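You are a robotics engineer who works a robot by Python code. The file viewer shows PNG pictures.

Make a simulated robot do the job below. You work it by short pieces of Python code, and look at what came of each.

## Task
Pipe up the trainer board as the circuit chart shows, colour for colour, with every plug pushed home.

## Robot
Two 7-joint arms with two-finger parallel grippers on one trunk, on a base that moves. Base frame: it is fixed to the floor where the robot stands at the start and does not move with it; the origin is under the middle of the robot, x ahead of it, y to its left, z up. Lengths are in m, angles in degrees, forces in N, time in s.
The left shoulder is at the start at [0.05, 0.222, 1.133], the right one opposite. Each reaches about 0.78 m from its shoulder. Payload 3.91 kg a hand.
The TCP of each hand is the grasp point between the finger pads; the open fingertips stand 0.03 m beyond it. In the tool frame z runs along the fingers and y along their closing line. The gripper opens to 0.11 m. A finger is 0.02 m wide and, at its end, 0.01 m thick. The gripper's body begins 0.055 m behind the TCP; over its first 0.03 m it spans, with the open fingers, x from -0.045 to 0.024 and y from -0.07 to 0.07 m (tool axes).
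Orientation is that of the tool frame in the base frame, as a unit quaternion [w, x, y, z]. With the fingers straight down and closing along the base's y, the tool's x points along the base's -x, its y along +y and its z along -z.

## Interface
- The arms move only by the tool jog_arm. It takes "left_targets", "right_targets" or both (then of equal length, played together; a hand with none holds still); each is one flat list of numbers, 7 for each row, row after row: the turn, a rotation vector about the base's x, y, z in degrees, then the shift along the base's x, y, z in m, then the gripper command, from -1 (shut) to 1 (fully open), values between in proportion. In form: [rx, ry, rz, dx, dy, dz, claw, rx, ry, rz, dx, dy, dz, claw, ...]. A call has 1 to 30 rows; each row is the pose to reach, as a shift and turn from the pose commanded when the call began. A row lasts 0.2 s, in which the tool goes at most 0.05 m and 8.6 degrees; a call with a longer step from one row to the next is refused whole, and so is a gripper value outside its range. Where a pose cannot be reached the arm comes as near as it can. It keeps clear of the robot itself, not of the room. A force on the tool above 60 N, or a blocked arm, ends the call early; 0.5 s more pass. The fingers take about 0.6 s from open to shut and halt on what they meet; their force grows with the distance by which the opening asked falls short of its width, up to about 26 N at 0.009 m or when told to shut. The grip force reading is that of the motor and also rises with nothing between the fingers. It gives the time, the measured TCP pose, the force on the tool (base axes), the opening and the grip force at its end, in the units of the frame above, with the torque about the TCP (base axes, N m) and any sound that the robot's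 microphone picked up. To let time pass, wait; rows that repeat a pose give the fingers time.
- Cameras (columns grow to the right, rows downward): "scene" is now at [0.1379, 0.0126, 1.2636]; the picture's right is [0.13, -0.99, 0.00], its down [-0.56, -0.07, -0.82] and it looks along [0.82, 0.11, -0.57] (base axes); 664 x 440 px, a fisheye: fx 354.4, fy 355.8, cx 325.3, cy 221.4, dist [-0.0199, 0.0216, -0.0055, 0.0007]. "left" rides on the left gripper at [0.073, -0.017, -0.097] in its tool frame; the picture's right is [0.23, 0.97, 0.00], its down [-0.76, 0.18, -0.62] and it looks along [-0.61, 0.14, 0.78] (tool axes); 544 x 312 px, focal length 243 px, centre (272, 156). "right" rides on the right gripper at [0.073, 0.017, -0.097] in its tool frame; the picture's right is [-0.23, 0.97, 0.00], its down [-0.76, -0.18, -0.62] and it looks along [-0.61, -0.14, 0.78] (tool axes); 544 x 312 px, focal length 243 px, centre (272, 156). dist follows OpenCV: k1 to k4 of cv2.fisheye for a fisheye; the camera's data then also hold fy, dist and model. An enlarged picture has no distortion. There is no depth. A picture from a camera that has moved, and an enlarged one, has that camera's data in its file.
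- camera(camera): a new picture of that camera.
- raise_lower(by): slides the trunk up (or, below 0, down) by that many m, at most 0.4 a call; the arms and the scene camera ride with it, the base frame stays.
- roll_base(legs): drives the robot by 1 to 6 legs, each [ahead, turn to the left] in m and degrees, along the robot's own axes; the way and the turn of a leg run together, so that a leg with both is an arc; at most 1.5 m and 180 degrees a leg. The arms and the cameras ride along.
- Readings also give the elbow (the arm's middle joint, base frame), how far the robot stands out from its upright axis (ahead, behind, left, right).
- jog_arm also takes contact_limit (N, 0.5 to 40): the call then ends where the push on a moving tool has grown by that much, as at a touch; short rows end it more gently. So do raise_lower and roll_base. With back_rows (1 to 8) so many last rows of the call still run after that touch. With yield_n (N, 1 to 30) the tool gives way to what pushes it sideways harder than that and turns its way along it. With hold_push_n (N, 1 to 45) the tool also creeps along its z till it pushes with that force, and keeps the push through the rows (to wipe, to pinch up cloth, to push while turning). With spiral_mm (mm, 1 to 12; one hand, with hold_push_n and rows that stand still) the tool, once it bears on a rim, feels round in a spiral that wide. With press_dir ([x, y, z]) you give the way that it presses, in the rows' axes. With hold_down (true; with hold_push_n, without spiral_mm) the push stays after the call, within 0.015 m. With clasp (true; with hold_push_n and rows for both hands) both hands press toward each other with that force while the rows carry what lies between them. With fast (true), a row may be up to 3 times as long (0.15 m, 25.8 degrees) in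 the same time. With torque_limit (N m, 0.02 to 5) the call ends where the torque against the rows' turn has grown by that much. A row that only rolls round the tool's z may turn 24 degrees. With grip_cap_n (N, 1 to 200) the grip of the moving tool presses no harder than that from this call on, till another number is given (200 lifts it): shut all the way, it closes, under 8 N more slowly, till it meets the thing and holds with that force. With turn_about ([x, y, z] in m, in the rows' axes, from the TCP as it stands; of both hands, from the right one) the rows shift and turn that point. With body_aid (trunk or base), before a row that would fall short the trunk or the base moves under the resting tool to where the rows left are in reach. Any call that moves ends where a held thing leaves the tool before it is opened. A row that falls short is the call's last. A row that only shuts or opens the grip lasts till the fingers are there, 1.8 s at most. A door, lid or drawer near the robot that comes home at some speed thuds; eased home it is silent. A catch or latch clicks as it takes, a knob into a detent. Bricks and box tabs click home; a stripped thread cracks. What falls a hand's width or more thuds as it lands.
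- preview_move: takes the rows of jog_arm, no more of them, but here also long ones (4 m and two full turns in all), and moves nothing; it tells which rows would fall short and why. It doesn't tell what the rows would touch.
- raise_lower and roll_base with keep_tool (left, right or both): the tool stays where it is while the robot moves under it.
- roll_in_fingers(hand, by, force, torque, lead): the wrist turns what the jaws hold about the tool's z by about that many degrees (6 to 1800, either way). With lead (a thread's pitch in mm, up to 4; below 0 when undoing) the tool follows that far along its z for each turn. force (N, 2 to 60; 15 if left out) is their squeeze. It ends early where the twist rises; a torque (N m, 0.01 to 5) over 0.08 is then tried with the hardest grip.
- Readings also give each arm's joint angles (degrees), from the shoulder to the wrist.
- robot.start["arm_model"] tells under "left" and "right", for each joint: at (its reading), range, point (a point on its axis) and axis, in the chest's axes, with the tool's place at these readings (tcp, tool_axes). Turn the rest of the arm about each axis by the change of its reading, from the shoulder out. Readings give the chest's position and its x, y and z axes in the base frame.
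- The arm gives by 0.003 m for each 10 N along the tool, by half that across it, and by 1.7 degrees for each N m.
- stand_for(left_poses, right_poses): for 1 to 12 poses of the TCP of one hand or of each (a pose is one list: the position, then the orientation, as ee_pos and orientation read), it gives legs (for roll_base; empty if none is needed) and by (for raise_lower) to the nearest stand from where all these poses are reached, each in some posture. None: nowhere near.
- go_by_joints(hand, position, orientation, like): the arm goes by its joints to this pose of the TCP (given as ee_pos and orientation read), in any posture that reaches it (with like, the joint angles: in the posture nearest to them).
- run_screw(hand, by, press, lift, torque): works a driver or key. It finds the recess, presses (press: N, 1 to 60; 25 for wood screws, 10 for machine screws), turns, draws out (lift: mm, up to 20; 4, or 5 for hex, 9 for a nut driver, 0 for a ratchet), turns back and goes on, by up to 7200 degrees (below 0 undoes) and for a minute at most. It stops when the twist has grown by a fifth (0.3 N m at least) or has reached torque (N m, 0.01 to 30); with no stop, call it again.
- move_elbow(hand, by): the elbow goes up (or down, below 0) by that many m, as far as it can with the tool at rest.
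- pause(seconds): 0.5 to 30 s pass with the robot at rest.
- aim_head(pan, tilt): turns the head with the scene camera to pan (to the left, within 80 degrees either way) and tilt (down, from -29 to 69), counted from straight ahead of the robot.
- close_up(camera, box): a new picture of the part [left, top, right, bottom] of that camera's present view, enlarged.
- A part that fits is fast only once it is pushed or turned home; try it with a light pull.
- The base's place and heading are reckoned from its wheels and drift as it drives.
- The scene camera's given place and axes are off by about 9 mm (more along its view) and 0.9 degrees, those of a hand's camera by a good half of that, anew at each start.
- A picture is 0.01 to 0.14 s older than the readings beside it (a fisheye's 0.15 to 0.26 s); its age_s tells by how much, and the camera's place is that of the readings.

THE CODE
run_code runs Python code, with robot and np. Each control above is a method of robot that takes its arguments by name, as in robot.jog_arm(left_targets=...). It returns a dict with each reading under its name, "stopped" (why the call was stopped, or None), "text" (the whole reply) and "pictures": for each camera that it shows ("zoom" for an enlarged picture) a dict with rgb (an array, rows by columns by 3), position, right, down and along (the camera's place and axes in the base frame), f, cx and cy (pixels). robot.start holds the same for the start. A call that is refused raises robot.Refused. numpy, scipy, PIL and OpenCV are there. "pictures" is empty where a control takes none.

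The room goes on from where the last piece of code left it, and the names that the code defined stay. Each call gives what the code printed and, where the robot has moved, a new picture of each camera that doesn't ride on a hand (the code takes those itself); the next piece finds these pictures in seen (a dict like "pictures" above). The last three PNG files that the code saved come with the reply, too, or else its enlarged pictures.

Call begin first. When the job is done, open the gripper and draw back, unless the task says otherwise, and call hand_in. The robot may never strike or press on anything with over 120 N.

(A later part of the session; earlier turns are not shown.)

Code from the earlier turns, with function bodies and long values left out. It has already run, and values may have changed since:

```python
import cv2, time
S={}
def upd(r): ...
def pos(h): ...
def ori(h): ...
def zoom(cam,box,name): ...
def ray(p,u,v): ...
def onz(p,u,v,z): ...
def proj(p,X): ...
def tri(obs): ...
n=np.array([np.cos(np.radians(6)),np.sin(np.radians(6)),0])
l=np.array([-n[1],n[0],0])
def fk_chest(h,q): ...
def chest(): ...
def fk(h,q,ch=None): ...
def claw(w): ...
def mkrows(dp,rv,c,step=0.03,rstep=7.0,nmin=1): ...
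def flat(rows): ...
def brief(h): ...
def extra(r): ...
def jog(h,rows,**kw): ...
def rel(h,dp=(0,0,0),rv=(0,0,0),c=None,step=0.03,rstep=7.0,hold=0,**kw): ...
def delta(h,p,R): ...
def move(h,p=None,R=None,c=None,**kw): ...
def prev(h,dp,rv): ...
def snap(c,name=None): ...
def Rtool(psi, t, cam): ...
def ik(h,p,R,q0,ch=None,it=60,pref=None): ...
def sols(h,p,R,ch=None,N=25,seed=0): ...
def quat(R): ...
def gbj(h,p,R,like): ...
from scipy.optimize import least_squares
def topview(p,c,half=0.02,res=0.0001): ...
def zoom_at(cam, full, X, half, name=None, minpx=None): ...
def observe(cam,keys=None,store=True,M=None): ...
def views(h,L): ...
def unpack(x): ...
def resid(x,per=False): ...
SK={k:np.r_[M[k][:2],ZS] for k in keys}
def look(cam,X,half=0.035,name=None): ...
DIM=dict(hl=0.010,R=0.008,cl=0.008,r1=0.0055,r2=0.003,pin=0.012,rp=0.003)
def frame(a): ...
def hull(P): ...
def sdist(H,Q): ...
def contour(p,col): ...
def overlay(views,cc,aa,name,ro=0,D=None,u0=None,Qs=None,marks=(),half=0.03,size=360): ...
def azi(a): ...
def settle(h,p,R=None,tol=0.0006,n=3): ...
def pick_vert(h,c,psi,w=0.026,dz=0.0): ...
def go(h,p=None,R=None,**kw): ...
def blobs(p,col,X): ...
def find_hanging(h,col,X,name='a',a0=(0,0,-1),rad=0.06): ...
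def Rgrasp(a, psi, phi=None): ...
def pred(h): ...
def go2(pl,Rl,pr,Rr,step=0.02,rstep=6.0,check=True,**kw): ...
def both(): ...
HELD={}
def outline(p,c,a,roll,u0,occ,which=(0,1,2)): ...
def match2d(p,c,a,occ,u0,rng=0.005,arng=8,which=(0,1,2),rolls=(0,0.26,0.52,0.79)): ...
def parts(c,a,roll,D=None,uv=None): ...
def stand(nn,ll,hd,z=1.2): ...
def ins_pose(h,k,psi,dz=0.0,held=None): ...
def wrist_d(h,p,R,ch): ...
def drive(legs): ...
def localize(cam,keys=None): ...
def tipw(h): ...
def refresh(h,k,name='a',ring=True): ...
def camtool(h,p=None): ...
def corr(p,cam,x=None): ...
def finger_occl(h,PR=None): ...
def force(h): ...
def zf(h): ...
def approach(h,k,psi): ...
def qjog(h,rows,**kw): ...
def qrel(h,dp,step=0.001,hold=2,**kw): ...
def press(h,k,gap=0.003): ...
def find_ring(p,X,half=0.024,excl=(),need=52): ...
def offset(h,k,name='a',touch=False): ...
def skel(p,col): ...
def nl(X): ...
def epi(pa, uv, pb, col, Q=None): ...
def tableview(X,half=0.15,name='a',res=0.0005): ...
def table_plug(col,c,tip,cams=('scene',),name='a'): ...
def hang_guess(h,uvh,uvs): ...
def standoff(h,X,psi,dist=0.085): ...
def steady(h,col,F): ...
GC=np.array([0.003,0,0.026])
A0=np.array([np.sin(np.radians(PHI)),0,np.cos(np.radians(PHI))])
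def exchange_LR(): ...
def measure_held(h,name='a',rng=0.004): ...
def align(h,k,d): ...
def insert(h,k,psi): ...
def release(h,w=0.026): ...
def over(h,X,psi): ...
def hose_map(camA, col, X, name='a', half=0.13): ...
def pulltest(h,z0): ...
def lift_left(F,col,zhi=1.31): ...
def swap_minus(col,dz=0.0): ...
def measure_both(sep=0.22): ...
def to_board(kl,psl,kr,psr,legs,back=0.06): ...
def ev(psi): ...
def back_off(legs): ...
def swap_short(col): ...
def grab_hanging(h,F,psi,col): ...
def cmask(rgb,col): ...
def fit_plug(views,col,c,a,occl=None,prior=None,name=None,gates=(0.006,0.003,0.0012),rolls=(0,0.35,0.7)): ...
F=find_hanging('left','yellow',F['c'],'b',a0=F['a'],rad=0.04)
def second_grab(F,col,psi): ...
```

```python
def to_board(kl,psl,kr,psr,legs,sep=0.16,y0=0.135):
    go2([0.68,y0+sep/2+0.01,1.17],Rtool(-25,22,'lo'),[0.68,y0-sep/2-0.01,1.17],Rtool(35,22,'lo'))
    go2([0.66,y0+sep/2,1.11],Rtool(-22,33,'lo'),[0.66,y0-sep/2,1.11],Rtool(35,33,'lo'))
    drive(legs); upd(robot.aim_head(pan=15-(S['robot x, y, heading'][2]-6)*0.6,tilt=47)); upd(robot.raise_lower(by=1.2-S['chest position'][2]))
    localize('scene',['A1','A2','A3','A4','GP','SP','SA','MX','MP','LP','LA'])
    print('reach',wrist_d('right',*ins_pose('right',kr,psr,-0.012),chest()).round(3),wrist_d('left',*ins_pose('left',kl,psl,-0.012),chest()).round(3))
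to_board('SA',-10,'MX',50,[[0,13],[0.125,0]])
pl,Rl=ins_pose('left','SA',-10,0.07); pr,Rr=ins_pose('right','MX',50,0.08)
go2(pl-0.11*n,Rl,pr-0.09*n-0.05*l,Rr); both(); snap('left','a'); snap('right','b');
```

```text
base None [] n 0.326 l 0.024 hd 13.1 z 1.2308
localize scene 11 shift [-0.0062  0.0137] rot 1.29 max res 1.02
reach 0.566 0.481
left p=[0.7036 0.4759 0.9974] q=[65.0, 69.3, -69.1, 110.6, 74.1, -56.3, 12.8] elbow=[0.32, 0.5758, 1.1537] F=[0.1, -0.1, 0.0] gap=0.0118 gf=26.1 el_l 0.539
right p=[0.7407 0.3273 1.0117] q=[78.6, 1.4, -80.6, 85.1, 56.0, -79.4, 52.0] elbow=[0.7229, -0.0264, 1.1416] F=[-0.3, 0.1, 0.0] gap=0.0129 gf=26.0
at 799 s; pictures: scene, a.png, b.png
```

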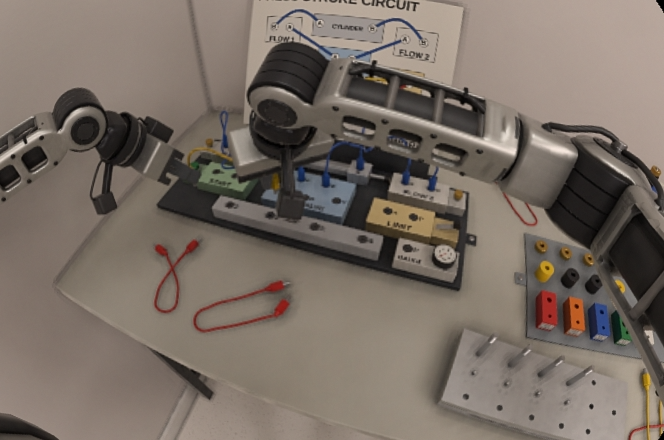

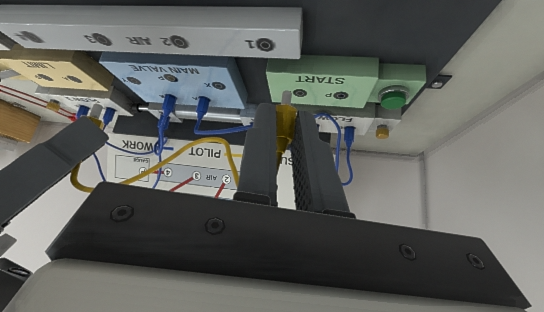

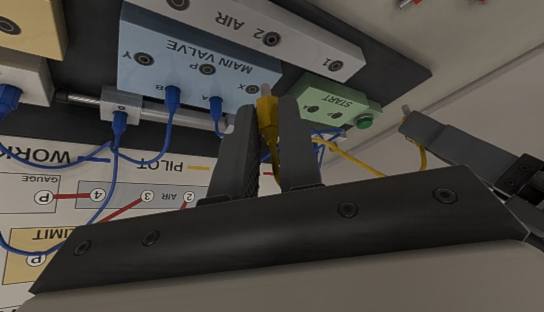

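```python
print(nl(tri([(corr(snap('left'),'left'),322,117),(corr(snap('right'),'right'),345,130)])[0]), nl(SK['SA']))
go2(pos('left')-0.02*n,None,pos('right')-0.02*n,None); drive([[0.032,0]])
localize('scene',['A1','A2','A3','A4','GP','LP','LA'])
pl,Rl=ins_pose('left','SA',-5,0.016); pr,Rr=ins_pose('right','MX',50,0.06)
go2(pl-0.10*n,Rl,pr-0.09*n-0.05*l,Rr,step=0.012)
go2(pl-0.04*n,Rl,pr-0.07*n-0.05*l,Rr,step=0.008,contact_limit=5); snap('left','a')
go2(pl,Rl,pr-0.05*n-0.05*l,Rr,step=0.008,contact_limit=5); snap('left','b'); snap('right','c'); both()
```

```text
[0.85   0.4235 0.9239] [0.874  0.3972 0.8846]
base None [] n 0.361 l 0.030 hd 13.1 z 1.198
localize scene 6 shift [-0.0049  0.0132] rot 1.30 max res 0.45
left p=[0.813  0.4846 0.9453] q=[62.9, 52.5, -70.2, 91.7, 65.7, -54.3, 15.2] elbow=[0.4232, 0.5636, 1.1154] F=[-0.5, -0.1, 0.3] gap=0.0118 gf=25.7 el_l 0.516
right p=[0.7816 0.3274 0.9902] q=[76.1, 3.4, -81.2, 84.7, 54.2, -77.1, 50.2] elbow=[0.7478, -0.029, 1.1302] F=[0.5, -0.1, 0.3] gap=0.0129 gf=25.4
at 808 s; pictures: scene, a.png, b.png, c.png
```

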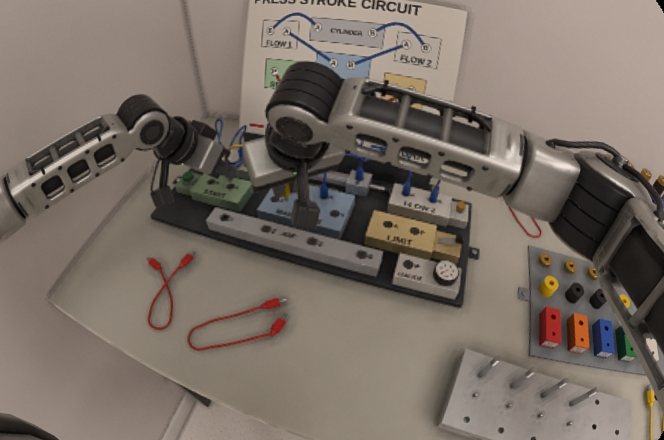

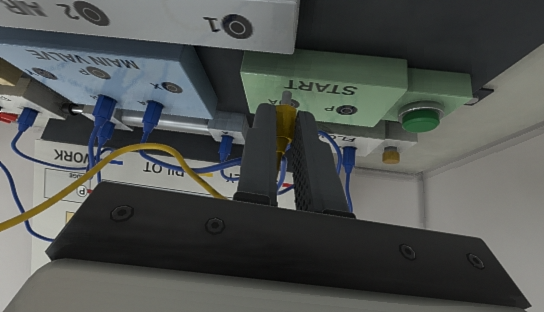

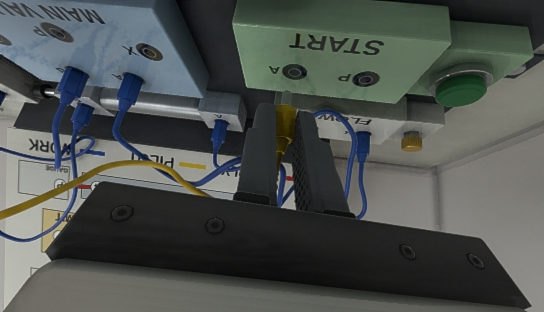

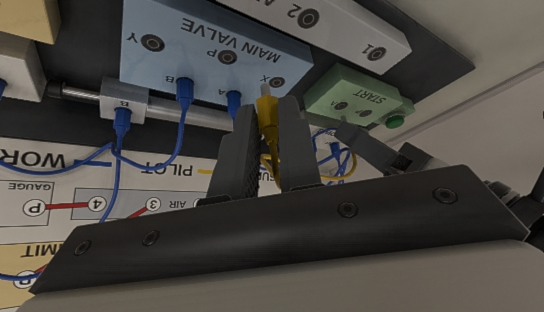

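```python
def insert(h,k,psi,low=False):
    if low:
        p,R=ins_pose(h,k,psi,0.015); go(h,p,R,step=0.008,hold=1); d=offset(h,k,'a')
    else: d=approach(h,k,psi)
    if d is None: raise RuntimeError('no ring')
    align(h,k,d)
    for attempt in range(3):
        ok,z0=press(h,k)
        if ok: break
        if z0-zf(h)>0.002: raise RuntimeError('stuck part way')
        qrel(h,[0,0,max(0,(force(h)[2]-2.5)*0.0005)]); d=offset(h,k,'a',touch=True)
        qrel(h,[0,0,0.005]); qrel(h,[d[0],d[1],0.004],step=0.002); d=offset(h,k,'a'); rel(h,d+[0,0,0.003],step=0.003,hold=1)
    if not ok: raise RuntimeError('not in')
    held=pulltest(h,z0); print(k,'held',held); look(h,SK[k]+[0,0,0.008],0.022,'b'); return held
ok=insert('left','SA',-5,low=True)
if ok:
    release('left'); go('left',pos('left')+[0.0,-0.01,0.06]); both(); snap('left','c')
```

```text
pin shift [-0.   0.1 -0. ] ang 0.3 score 0.50 ring [-1.1  1.2  0. ] r 0.00804 n 72 -> off [  0.8  -0.4 -15.2] axis [-0.  0. -1.]
pin shift [ 0.2 -0.   0.1] ang 0.3 score 0.46 ring [0.3 0.2 0. ] r 0.00799 n 72 -> off [-0.8 -0.8 -7.9] axis [-0.001  0.001 -1.   ]
0.2:[0, 1, 1] 3.0:[2, 1, 3] 4.9:[0, 2, 2] 4.9:[-3, 0, 5] 5.8:[-3, 0, 8] 6.7:[-3, 1, 11] 10.6:[1, 1, 9] SNAP 11.3:[0, 1, 12] 12.0:[-3, 0, 14] 12.4:[-3, 1, 19]
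pull 11.2:[2, 0, -3] 11.6:[0, 0, -7]
SA held True
left p=[0.7289 0.4892 1.0678] q=[70.0, 69.1, -61.4, 113.0, 76.9, -68.2, 18.9] elbow=[0.3534, 0.5853, 1.1676] F=[0.6, 0.1, 0.4] gap=0.0258 gf=0.0 el_l 0.545
right p=[0.7833 0.3272 0.99  ] q=[76.1, 3.4, -81.2, 84.8, 54.2, -77.2, 50.2] elbow=[0.7478, -0.029, 1.1302] F=[0.6, -0.7, -0.2] gap=0.0129 gf=26.4
at 838 s; pictures: scene, a.png, b.png, c.png
```

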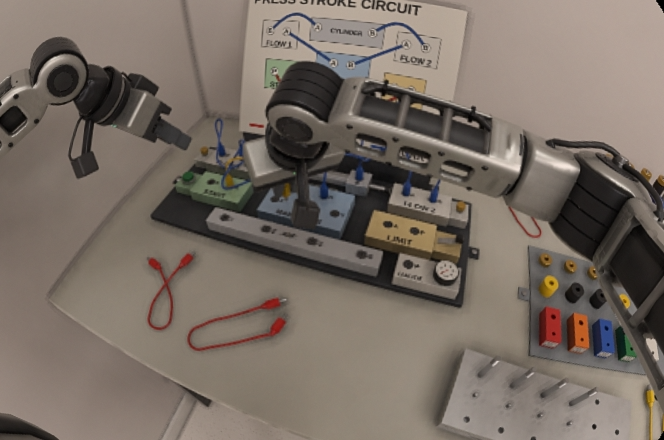

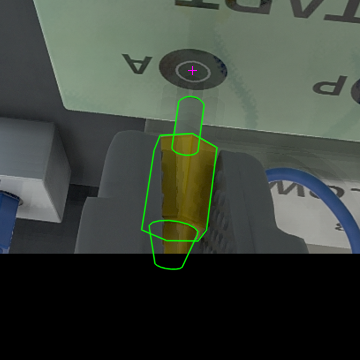

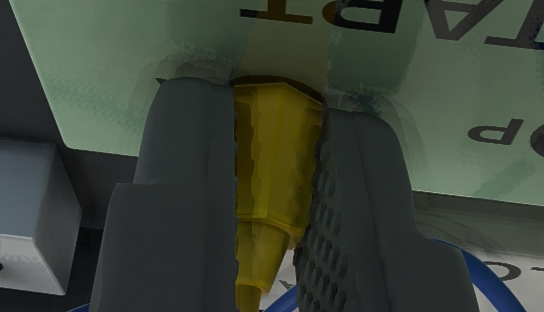

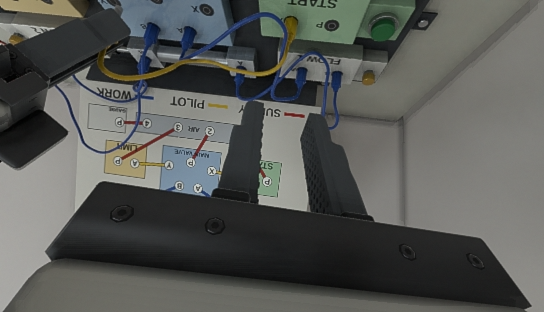

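```python
p,R=ins_pose('right','MX',48,0.02); go('right',p-0.05*ev(48),R,step=0.01)
ok=insert('right','MX',48,low=True)
if ok:
    release('right'); go('right',pos('right')+[-0.02,-0.15,0.07]); both()
    look('scene',SK['MX']+[0.0,0.0,0.03],0.17,'c')
```

```text
pin shift [ 0. -0.  0.] ang -0.0 score 0.48 ring [-0.2 -1.3  0. ] r 0.00812 n 72 -> off [  1.4   0.4 -15.3] axis [ 0.001 -0.002 -1.   ]
pin shift [0. 0. 0.] ang 0.3 score 0.43 ring [1.5 2.5 0. ] r 0.00807 n 66 -> off [-0.2 -0.9 -8.6] axis [ 0.006 -0.002 -1.   ]
-0.3:[1, 1, 0] 0.6:[0, 0, 2] 2.9:[-1, 1, 2] 4.4:[0, 2, 4] 5.3:[-1, -1, 8] 6.6:[0, 0, 10] 9.8:[-1, 0, 9] 11.3:[-2, -1, 9] SNAP 11.5:[-2, 0, 14] 11.2:[-2, -3, 19]
pull 11.0:[-2, 1, -1] 11.3:[1, 4, -5]
MX held True
left p=[0.729  0.4894 1.0685] q=[70.1, 69.1, -61.3, 112.9, 77.0, -68.3, 18.9] elbow=[0.3526, 0.5923, 1.1641] F=[0.3, 0.4, 0.2] gap=0.0258 gf=0.1 el_l 0.552
right p=[0.7573 0.1709 1.0822] q=[79.2, 29.5, -67.7, 121.6, 66.0, -93.5, 57.0] elbow=[0.7665, -0.1632, 1.1556] F=[0.8, -0.5, 0.6] gap=0.0262 gf=0.1
at 868 s; pictures: scene, a.png, b.png, c.png
```

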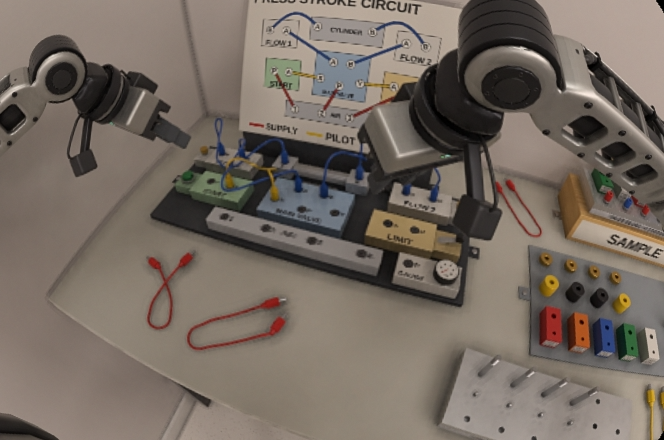

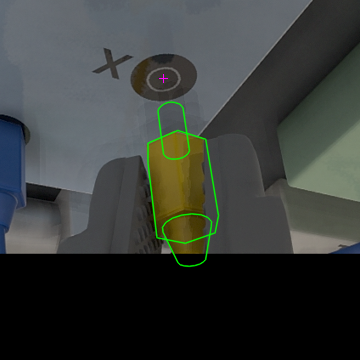

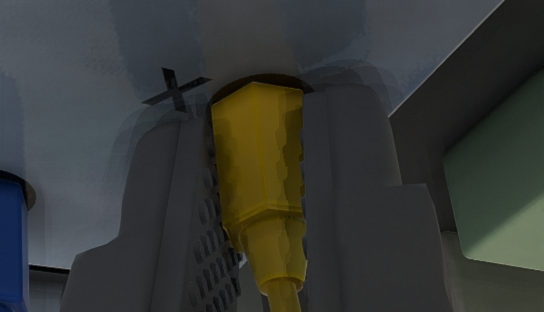

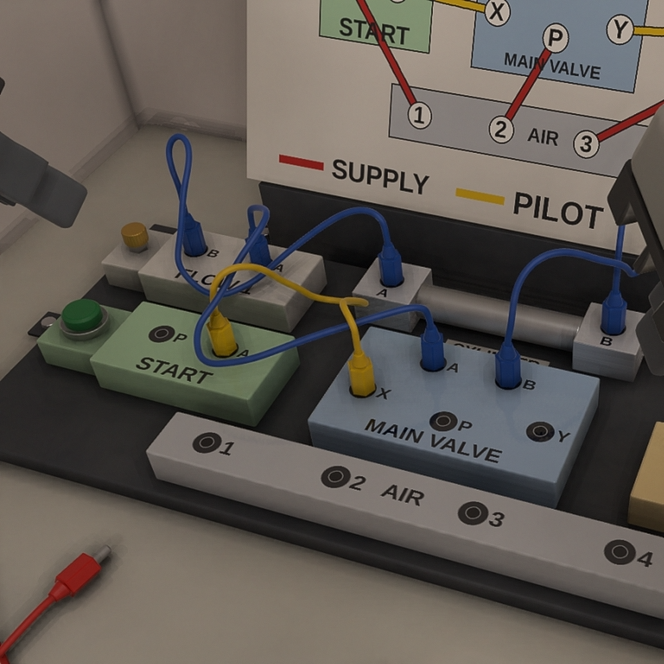

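```python
back_off([[-0.155,0],[0,-13]]); go2([0.68,0.36,1.13],Rtool(-10,20,'lo'),[0.60,-0.08,1.13],Rtool(35,30,'lo'))
upd(robot.aim_head(pan=22,tilt=52)); robot.pause(seconds=0.5)
tw=tableview([0.62,0.41],0.17,res=0.0007)
```

```text
base None [] n 0.207 l -0.005 hd 0.2 z 1.2362
at 875 s; pictures: scene, a.png
```

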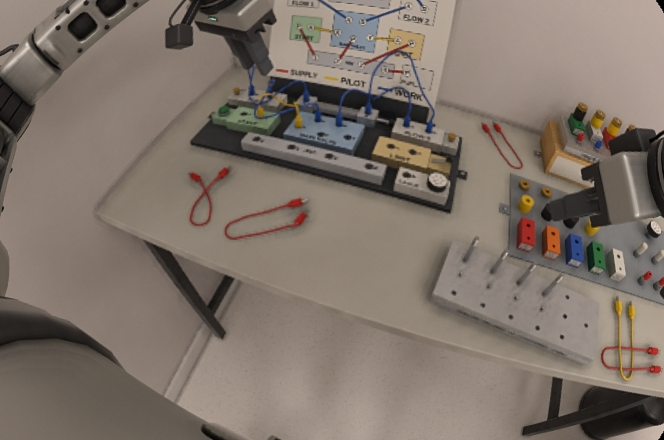

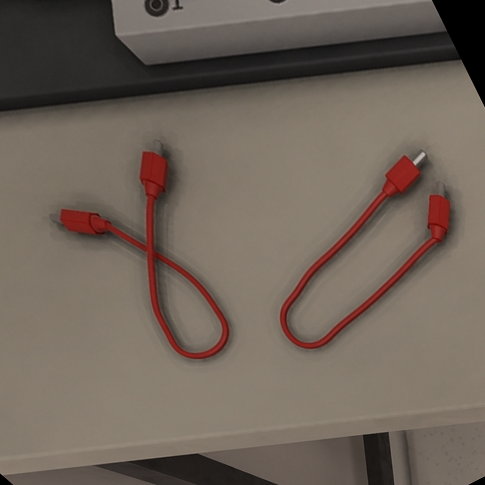

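```python
F=table_plug('red',tw(153,167),tw(157,141),name='b')
lift_left(F,'red',1.27); print(brief('left'))
F=find_hanging('right','red',[0.645,0.185,0.97],'a',rad=0.05)
```

```text
table plug [0.6691 0.4712 0.8556] azi -7 0.101
left p=[0.6684 0.4707 0.8825] q=[60.3, 51.5, -72.6, 64.7, 76.2, -76.6, -0.6] elbow=[0.3866, 0.4823, 1.1394] F=[-0.1, 0.4, -0.9] gap=0.0135 gf=26.1
left p=[0.6608 0.1687 1.2714] q=[83.5, 47.8, -51.4, 108.3, 97.0, -73.3, 0.3] elbow=[0.4248, 0.4735, 1.2322] F=[0.1, 1.0, -0.3] gap=0.0135 gf=25.9
plug [0.6442 0.1826 0.9736] [ 0.012   0.0217 -0.9997] roll 0 0.094 [130, 143]
at 905 s; pictures: scene, b.png, a.png
```

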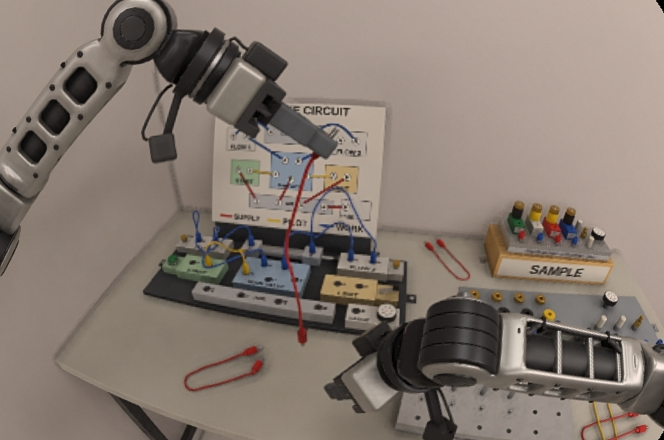

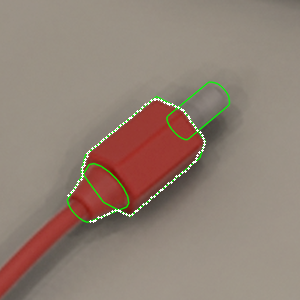

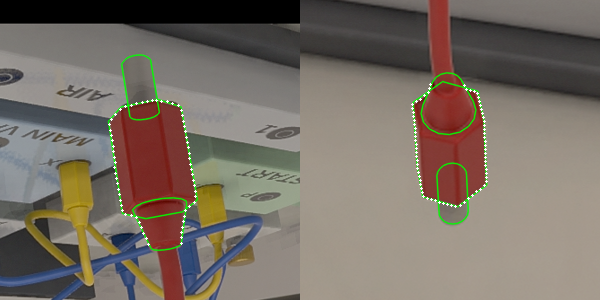

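```python
def swap_short(col):
    go2([0.655,0.27,1.20],Rtool(-55,48,'lo'),[0.64,0.125,1.07],Rtool(62,20,'lo'))
    go2([0.65,0.255,1.15],Rtool(-55,50,'lo'),[0.64,0.12,1.24],Rtool(65,15,'lo'))
    rel('left',c=claw(0.05),hold=2)
    go('left',[0.60,0.33,1.13],Rtool(-52,42,'lo'))
    go('left',[0.585,0.28,1.025],Rtool(-55,33,'lo'),c=claw(0.06)); robot.pause(seconds=5)
    F=find_hanging('left',col,[0.65,0.18,1.0],'b',rad=0.06); return steady('left',col,F)
F=steady('right','red',F); grab_hanging('right',F,58,'red')
F=swap_short('red')
```

```text
plug [0.6441 0.1826 0.9736] [ 0.0123  0.0221 -0.9997] roll 0 0.095 [130, 143]
last check [ 0.7 -0.9  0.3] depth -0.8 0.088
right p=[0.6394 0.1715 0.9951] q=[65.1, 10.4, -79.2, 96.7, 48.1, -68.1, 32.6] elbow=[0.5536, -0.2083, 1.1162] F=[0.6, -0.3, -0.8] gap=0.0137 gf=26.2
plug [0.6358 0.1766 1.0113] [ 0.3685 -0.0974 -0.9245] roll -15 0.12 [118, 126]
plug [0.6358 0.1766 1.0113] [ 0.3673 -0.0995 -0.9247] roll 47 0.117 [116, 126]
at 926 s; pictures: scene, b.png, a.png
```

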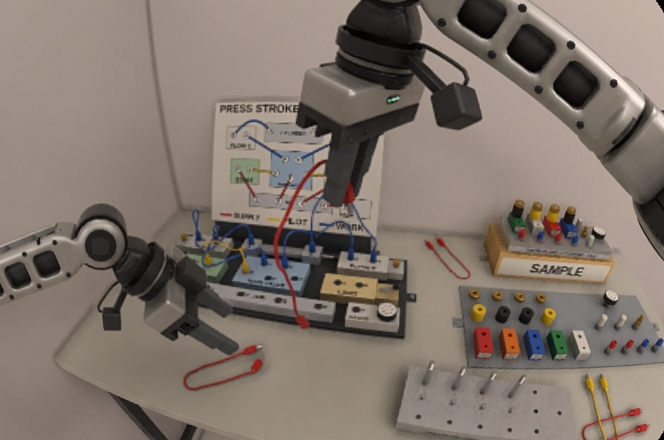

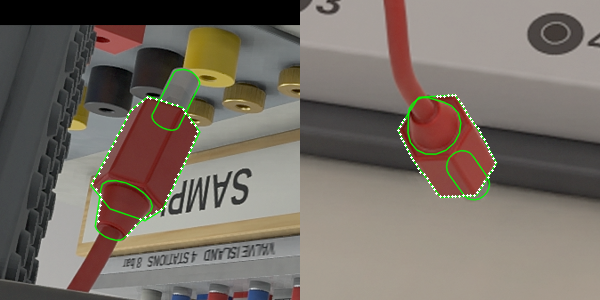

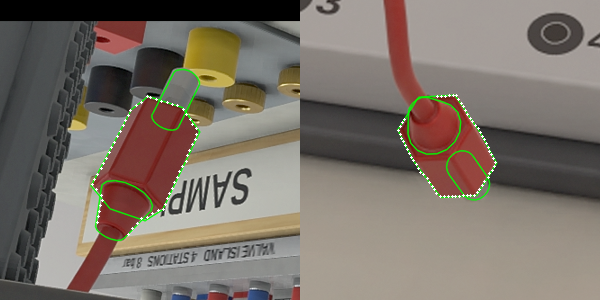

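```python
second_grab(F,'red',-48); measure_both(0.18)
```

```text
last check [-0.8 -0.5 -0.3] depth 3.5 0.077
left p=[0.6196 0.1866 1.0286] q=[43.6, 62.0, -60.1, 130.1, 44.9, -43.6, 12.9] elbow=[0.3233, 0.5083, 1.1334] F=[0.4, 0.0, 0.4] gap=0.0135 gf=26.4
left p=[0.6494 0.242  1.3441] q=[95.5, 46.2, -45.9, 98.8, 95.5, -97.3, 10.3] elbow=[0.4268, 0.4704, 1.2781] F=[0.4, -0.8, -1.0] gap=0.0135 gf=26.0 el_l 0.423
right p=[0.6484 0.0606 1.2787] q=[95.8, 20.8, -57.5, 96.6, 89.1, -95.7, 20.1] elbow=[0.5752, -0.2585, 1.2847] F=[-0.6, -0.3, -1.0] gap=0.0137 gf=26.1
left c [0.0022 0.0003 0.0248] phi 34.8 side 0.5 tip [0.0148 0.0005 0.0429] miss 0.0017 scores 0.62 0.57
right c [0.0046 0.0001 0.02  ] phi 33.4 side -1.3 tip [ 0.0167 -0.0004  0.0383] miss 0.0008 scores 0.39 0.62
at 938 s; pictures: scene, a.png, b.png, c.png
```

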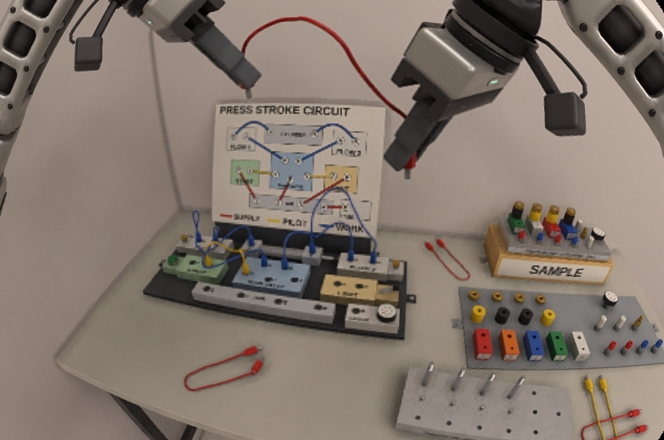

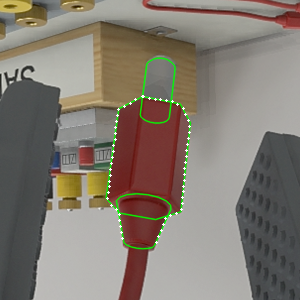

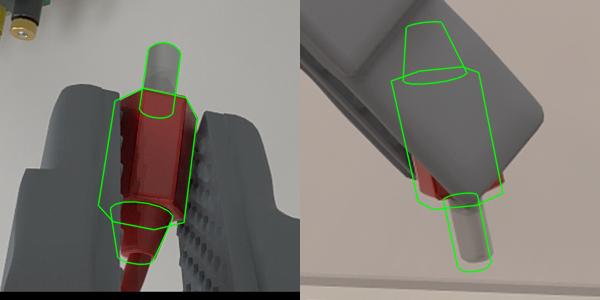

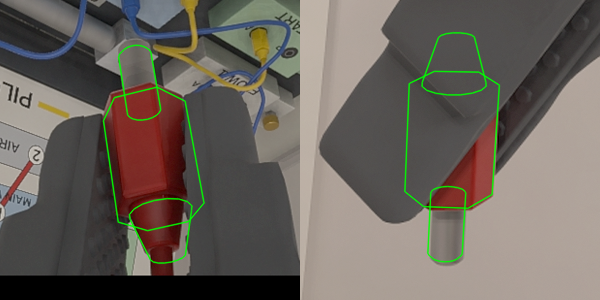

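```python
go2([0.65,0.24,1.33],Rtool(-45,40,'lo'),[0.64,0.07,1.345],Rtool(70,42,'lo'))
HELD['right']=(np.array([0.006,0,0.0205]),A0.copy()); measure_held('right','c'); measure_held('left','b')
```

```text
right c [ 0.0043 -0.0004  0.0224] phi 35.0 side -0.3 tip [ 0.0169 -0.0005  0.0405] miss 0.0003 scores 0.46 0.64
left c [0.0023 0.0004 0.0255] phi 32.9 side 0.7 tip [0.0143 0.0007 0.044 ] miss 0.0019 scores 0.61 0.55
at 939 s; pictures: scene, c.png, b.png
```

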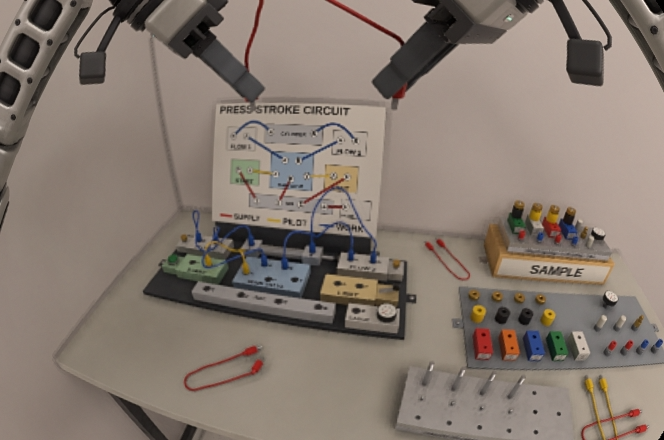

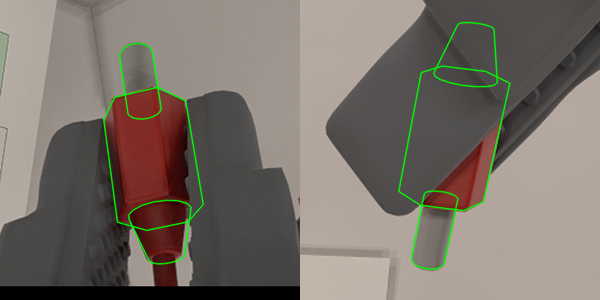

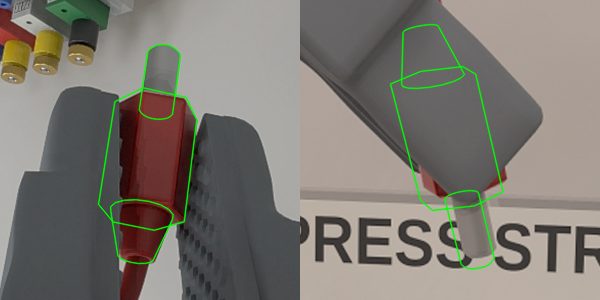

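```python
to_board('SP',5,'A1',55,[[0,14],[0.15,0]])
pl,Rl=ins_pose('left','SP',5,0.07); pr,Rr=ins_pose('right','A1',55,0.08)
go2(pl-0.07*n,Rl,pr-0.03*n-0.06*l,Rr); both()
pl,Rl=ins_pose('left','SP',5,0.018)
go2(pl-0.07*n,Rl,pr-0.03*n-0.06*l-[0,0,0.02],Rr,step=0.012)
go2(pl,Rl,pr-0.01*n-0.06*l-[0,0,0.02],Rr,step=0.008,contact_limit=5); snap('left','a'); snap('right','b'); both()
```

```text
base None [] n 0.354 l 0.030 hd 14.5 z 1.2398
localize scene 9 shift [-0.0064  0.0158] rot 1.54 max res 1.17
reach 0.54 0.469
left p=[0.7373 0.5223 0.997 ] q=[60.0, 62.9, -60.9, 104.4, 65.2, -64.5, 24.4] elbow=[0.3527, 0.5802, 1.1347] F=[0.0, -0.7, -0.1] gap=0.0135 gf=25.8 el_l 0.54
right p=[0.7273 0.3786 1.0081] q=[75.7, -3.0, -81.9, 85.5, 47.1, -75.7, 53.6] elbow=[0.7303, 0.0106, 1.132] F=[-0.3, 0.2, 0.5] gap=0.0137 gf=25.8
left p=[0.8064 0.5301 0.9497] q=[61.7, 49.1, -64.7, 84.6, 62.7, -59.9, 18.1] elbow=[0.4198, 0.5582, 1.1067] F=[-0.1, 0.4, 0.0] gap=0.0135 gf=25.8 el_l 0.511
right p=[0.7493 0.3822 0.9879] q=[73.9, -2.4, -82.0, 81.1, 47.1, -71.7, 49.9] elbow=[0.7279, 0.0086, 1.1225] F=[0.1, -0.8, 0.2] gap=0.0137 gf=26.2
at 956 s; pictures: scene, a.png, b.png
```

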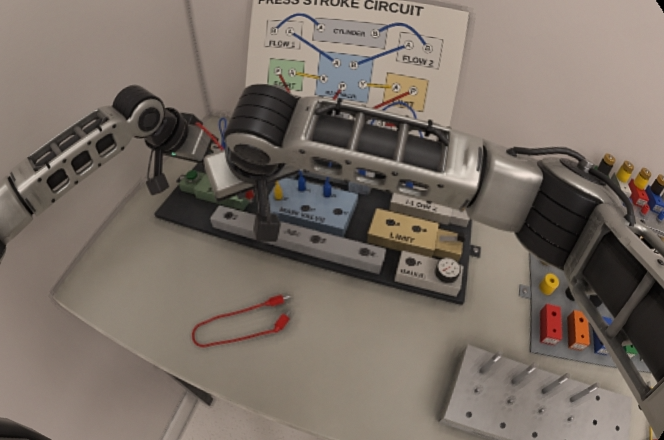

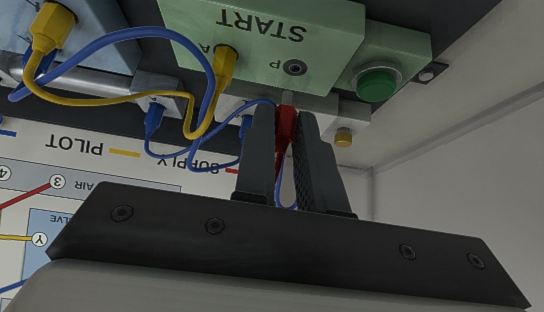

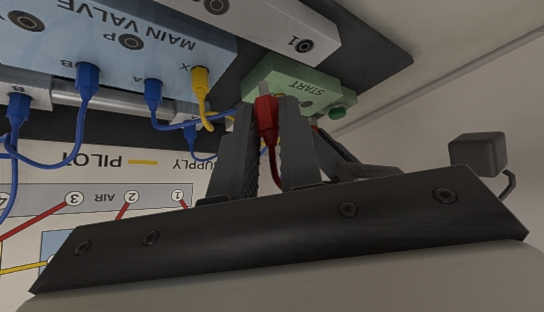

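```python
ok=insert('left','SP',5,low=True)
if ok:
    release('left'); go('left',pos('left')+[0.01,0.0,0.06]); both(); snap('left','c')
```

```text
pin shift [-0.4  0.1 -0.2] ang 0.3 score 0.45 ring [-1.6  0.8  0. ] r 0.00797 n 72 -> off [ -2.    0.9 -14.7] axis [-0.006  0.002 -1.   ]
pin shift [ 0.  -0.1  0. ] ang -0.0 score 0.38 ring [0.6 0.7 0. ] r 0.00803 n 72 -> off [-1.1  1.5 -8.6] axis [-0.007  0.002 -1.   ]
pin shift [0. 0. 0.] ang 0.3 score 0.40 ring [-0.9 -1.4  0. ] r 0.00802 n 72 -> off [-0.2 -0.5 -8.4] axis [-0.005  0.001 -1.   ]
1.3:[4, -1, -1] 2.6:[3, -1, 2] 4.3:[2, 0, 3] 4.8:[0, 0, 2] 6.8:[-1, 0, 6] 7.8:[-3, 1, 10] 8.4:[0, 0, 11] 12.4:[-1, 1, 10] SNAP 12.5:[-2, 0, 13] 13.4:[-4, -1, 18]
pull 12.6:[3, -2, -1] 12.2:[3, -1, -3]
SP held True
left p=[0.736  0.5252 1.0689] q=[67.6, 62.8, -56.7, 104.8, 71.3, -74.6, 23.3] elbow=[0.3626, 0.582, 1.1554] F=[-0.2, 0.1, 0.6] gap=0.0255 gf=0.0 el_l 0.541
right p=[0.7487 0.3817 0.9867] q=[73.7, -2.4, -82.1, 81.0, 46.9, -71.5, 49.9] elbow=[0.7258, 0.0059, 1.1196] F=[-0.6, -0.2, -0.7] gap=0.0137 gf=25.9
at 985 s; pictures: scene, a.png, b.png, c.png
```

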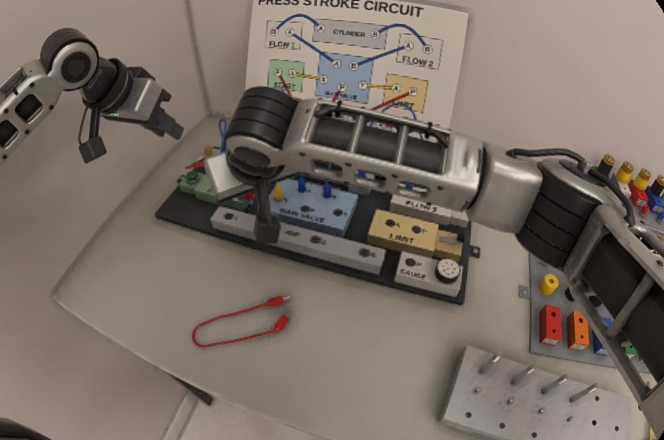

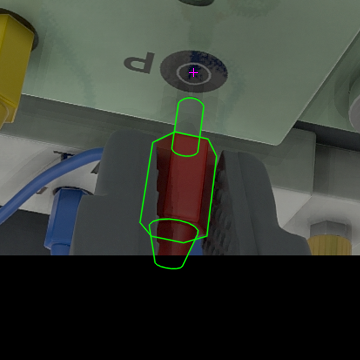

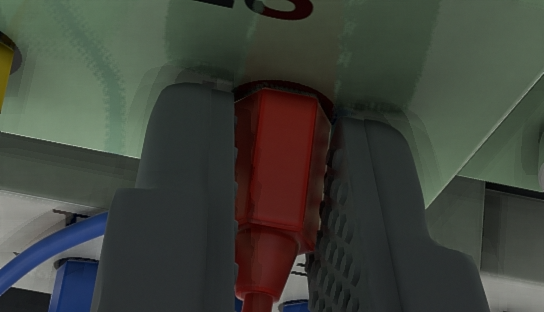

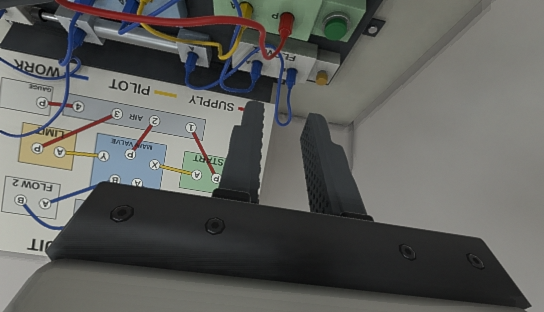

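```python
def repress(h,up=0.003):
    rel(h,c=claw(0.02),hold=2); qrel(h,[0,0,up]); rel(h,c=-1,hold=2); z=zf(h); log=[]
    for i in range(8):
        F=force(h)
        if F[2]>14: break
        lat=np.clip(F[:2]*0.00015,-0.0005,0.0005)*(np.abs(F[:2])>1.5); r=qrel(h,[lat[0],lat[1],-0.0025],step=0.0013); log.append('%.1f:%s%s'%((z-zf(h))*1000,force(h).round(0).tolist(),extra(r)))
    print('repress',' '.join(log))
    for i in range(5):
        if force(h)[2]<2: break
        qrel(h,[0,0,min(0.004,force(h)[2]*0.00045)])
ok=insert('right','A1',55)
if ok:
    repress('right'); release('right'); go('right',pos('right')+[0.0,-0.2,0.08]); both()
    look('scene',SK['SA']+[-0.02,-0.03,0.03],0.15,'c')
```

```text
pin shift [ 0.2 -0.1  0.1] ang -0.6 score 0.48 ring [-2.3 -0.7  0. ] r 0.00804 n 72 -> off [ -1.7   1.8 -15.4] axis [ 0.001 -0.003 -1.   ]
pin shift [-0.1  0.2 -0. ] ang -0.4 score 0.36 ring [1.9 0.6 0. ] r 0.00809 n 72 -> off [-0.8 -0.  -8.3] axis [ 0.002 -0.004 -1.   ]
2.8:[1, -1, 1] 5.3:[3, 0, 2] 5.7:[1, -2, 4] 8.3:[2, 0, 6] 9.2:[2, -1, 9] 12.4:[2, -1, 9] 13.1:[2, -2, 11] SNAP 12.9:[2, -3, 16]
pull 12.9:[-3, 1, -1] 13.0:[-3, 0, -4]
A1 held True
repress 0.1:[1.0, 1.0, 3.0][] 0.1:[0.0, 1.0, 7.0][] 0.3:[1.0, -1.0, 11.0][] 0.5:[-1.0, -2.0, 14.0][] 0.2:[0.0, -3.0, 18.0][]
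left p=[0.7362 0.525  1.0681] q=[67.6, 62.8, -56.7, 104.9, 71.2, -74.6, 23.4] elbow=[0.3611, 0.5811, 1.1545] F=[-0.1, -0.3, -0.2] gap=0.0255 gf=0.1 el_l 0.54
right p=[0.7042 0.1743 1.089 ] q=[75.9, 30.4, -66.9, 132.9, 59.9, -92.9, 59.5] elbow=[0.7625, -0.1587, 1.1448] F=[0.3, -0.2, -0.3] gap=0.0254 gf=0.0
at 1026 s; pictures: scene, a.png, b.png, c.png
```

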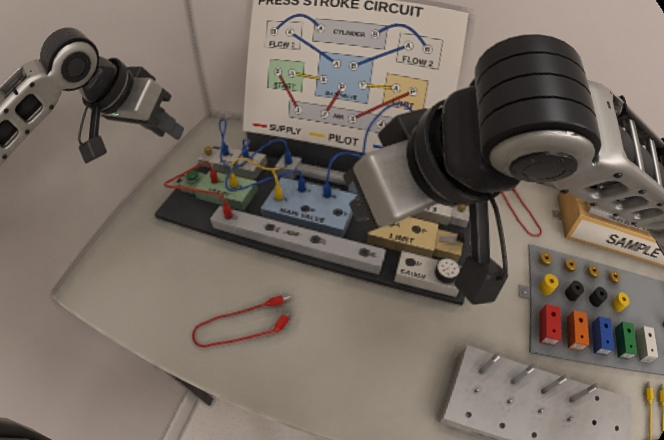

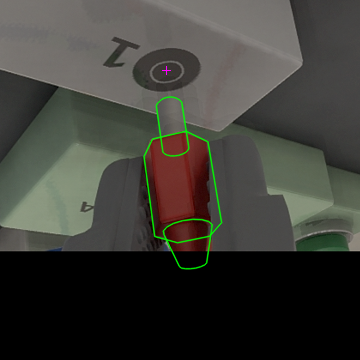

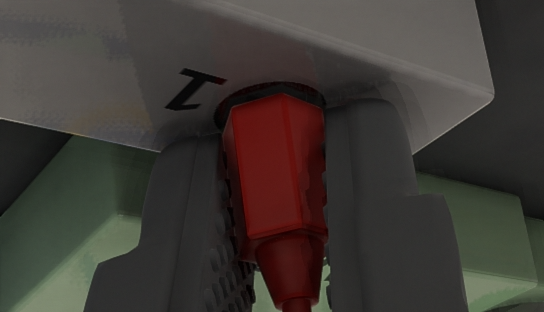

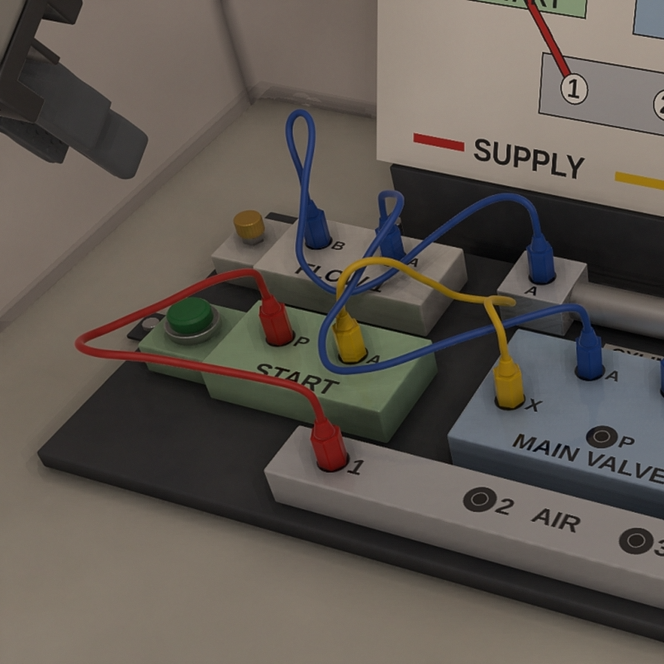

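```python
back_off([[-0.15,0],[0,-14]]); go2([0.66,0.36,1.13],Rtool(-10,20,'lo'),[0.62,-0.10,1.2],Rtool(20,25,'lo'))
upd(robot.aim_head(pan=-45,tilt=45)); robot.pause(seconds=0.5)
tw=tableview([0.70,-0.42],0.17,res=0.0005)
```

```text
base None [] n 0.212 l -0.007 hd 0.3 z 1.2336
at 1033 s; pictures: scene, a.png
```

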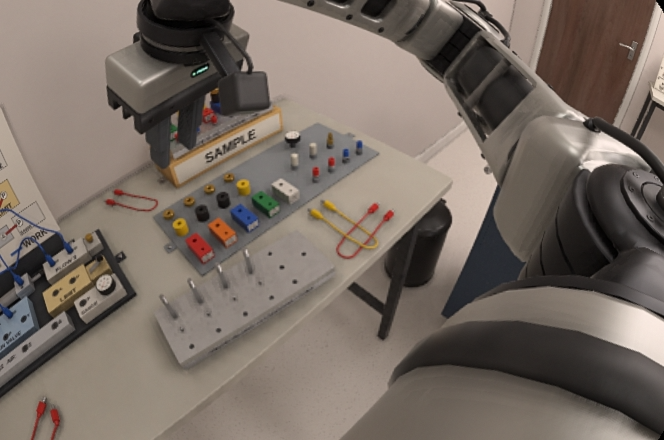

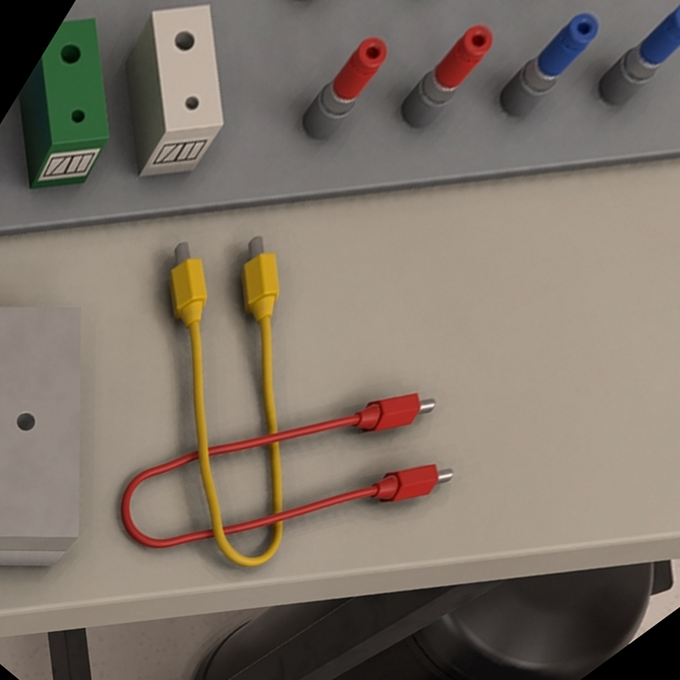

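```python
look('scene',tw(235,485),0.045,'a'); F=table_plug('red',tw(400,411),tw(435,405),name='b')
```

```text
table plug [ 0.6629 -0.4448  0.8556] azi -78 0.097
at 1033 s; pictures: a.png, b.png
```

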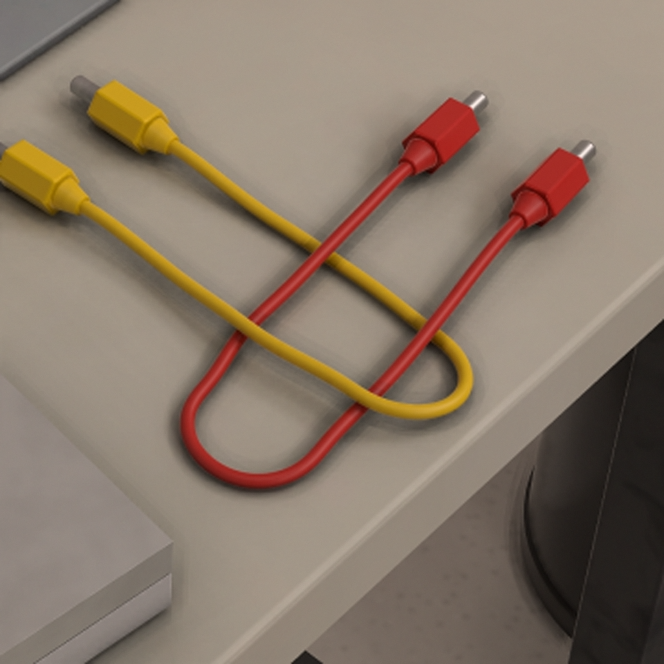

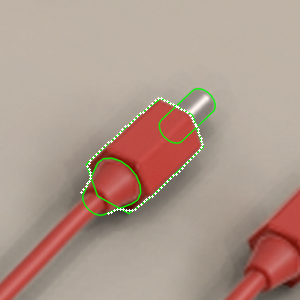

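```python
psi=azi(F['a']); c=F['c']
go('right',[0.62,-0.30,1.12],Rtool(-30,10,'lo')); go('right',np.r_[c[:2],0.98],Rtool(psi,0,'lo')); print(brief('right'))
F=table_plug('red',c,c+F['a'],('right',),'b')
pick_vert('right',F['c'],psi)
rel('right',[0,0,0.012],step=0.006)
go('right',[0.685,-0.55,0.90],Rtool(psi,18,'lo'),step=0.007); print(brief('right'))
snap('right','a');
```

```text
right p=[ 0.6623 -0.4461  0.9783] q=[60.2, 79.7, -68.5, 85.3, 85.7, -82.1, 89.1] elbow=[0.38, -0.4825, 1.2095] F=[-0.6, -0.1, 0.9] gap=0.0254 gf=0.1
table plug [ 0.6656 -0.4461  0.8556] azi -77 0.11
right p=[ 0.6654 -0.4451  0.8799] q=[52.1, 73.0, -74.1, 76.6, 83.9, -67.5, 87.5] elbow=[0.4013, -0.4696, 1.1835] F=[0.3, -0.8, 3.5] gap=0.0134 gf=26.4
right p=[ 0.6852 -0.5506  0.8995] q=[60.3, 72.9, -81.3, 66.4, 70.7, -65.9, 84.7] elbow=[0.4095, -0.4674, 1.1872] F=[-0.4, -0.3, -0.2] gap=0.0134 gf=26.0
at 1047 s; pictures: scene, b.png, a.png
```

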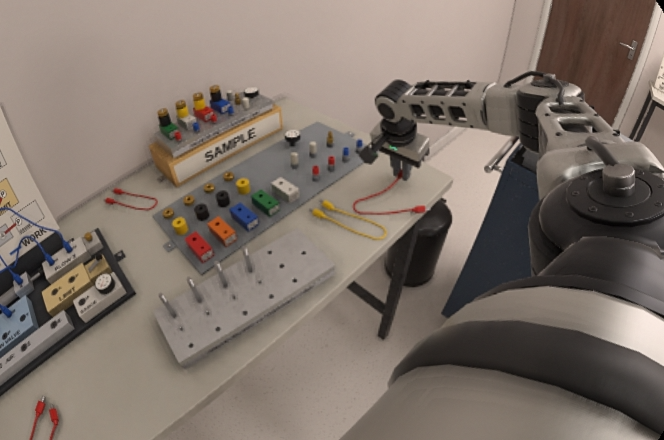

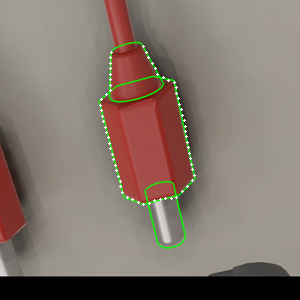

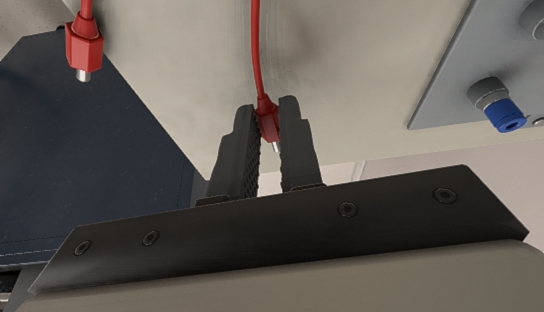

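```python
go('right',[0.665,-0.52,1.05],Rtool(-60,25,'lo'),step=0.012)
go('right',[0.655,-0.50,1.16],Rtool(-45,32,'lo'),step=0.01)
go('right',[0.65,-0.46,1.30],Rtool(-30,40,'lo'),step=0.008); robot.pause(seconds=1); snap('scene','a')
go('left',[0.60,0.42,1.13],Rtool(-10,20,'lo'))
upd(robot.aim_head(pan=5,tilt=42))
go('right',[0.66,-0.15,1.30],Rtool(5,38,'lo'),step=0.012)
go('right',[0.70,0.17,1.24],Rtool(25,32,'lo'),step=0.012); robot.pause(seconds=2); print(brief('right'))
```

```text
right p=[0.6999 0.1709 1.2373] q=[104.0, -1.0, -76.4, 75.2, 72.9, -89.2, 56.9] elbow=[0.5654, -0.144, 1.3176] F=[0.3, 0.1, 0.1] gap=0.0134 gf=25.7
at 1077 s; pictures: scene, a.png
```

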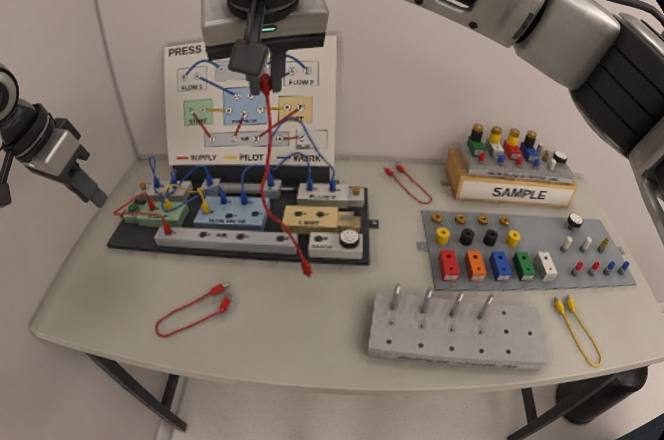

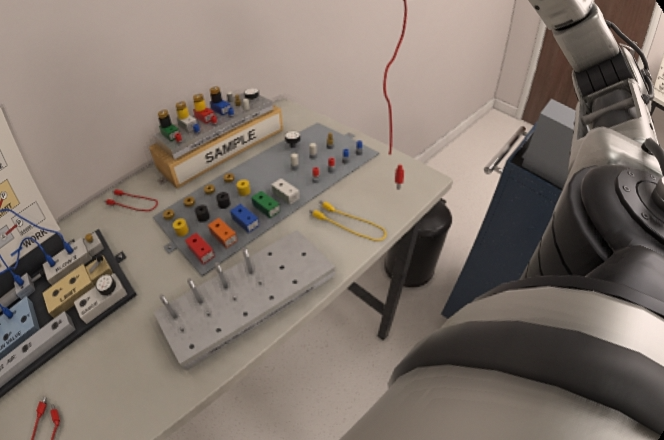

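```python
def lay_right(x,y):
    go('right',[x-0.02,y+0.035,1.13],Rtool(20,22,'lo'),step=0.01)
    go('right',[x-0.01,y+0.01,0.99],Rtool(12,6,'lo'),step=0.01)
    go('right',[x,y,0.90],Rtool(8,0,'lo'),step=0.01)
    move('right',[x,y,0.883],step=0.004,contact_limit=5); rel('right',c=claw(0.03),hold=2); rel('right',[0,0,0.1],step=0.015)
lay_right(0.705,0.17)
go('right',[0.62,-0.12,1.2],Rtool(10,25,'lo')); snap('scene','a')
upd(robot.aim_head(pan=-45,tilt=45)); robot.pause(seconds=0.5)
tw=tableview([0.68,-0.40],0.13,'b',res=0.0007)
```

```text
at 1096 s; pictures: scene, a.png, b.png
```

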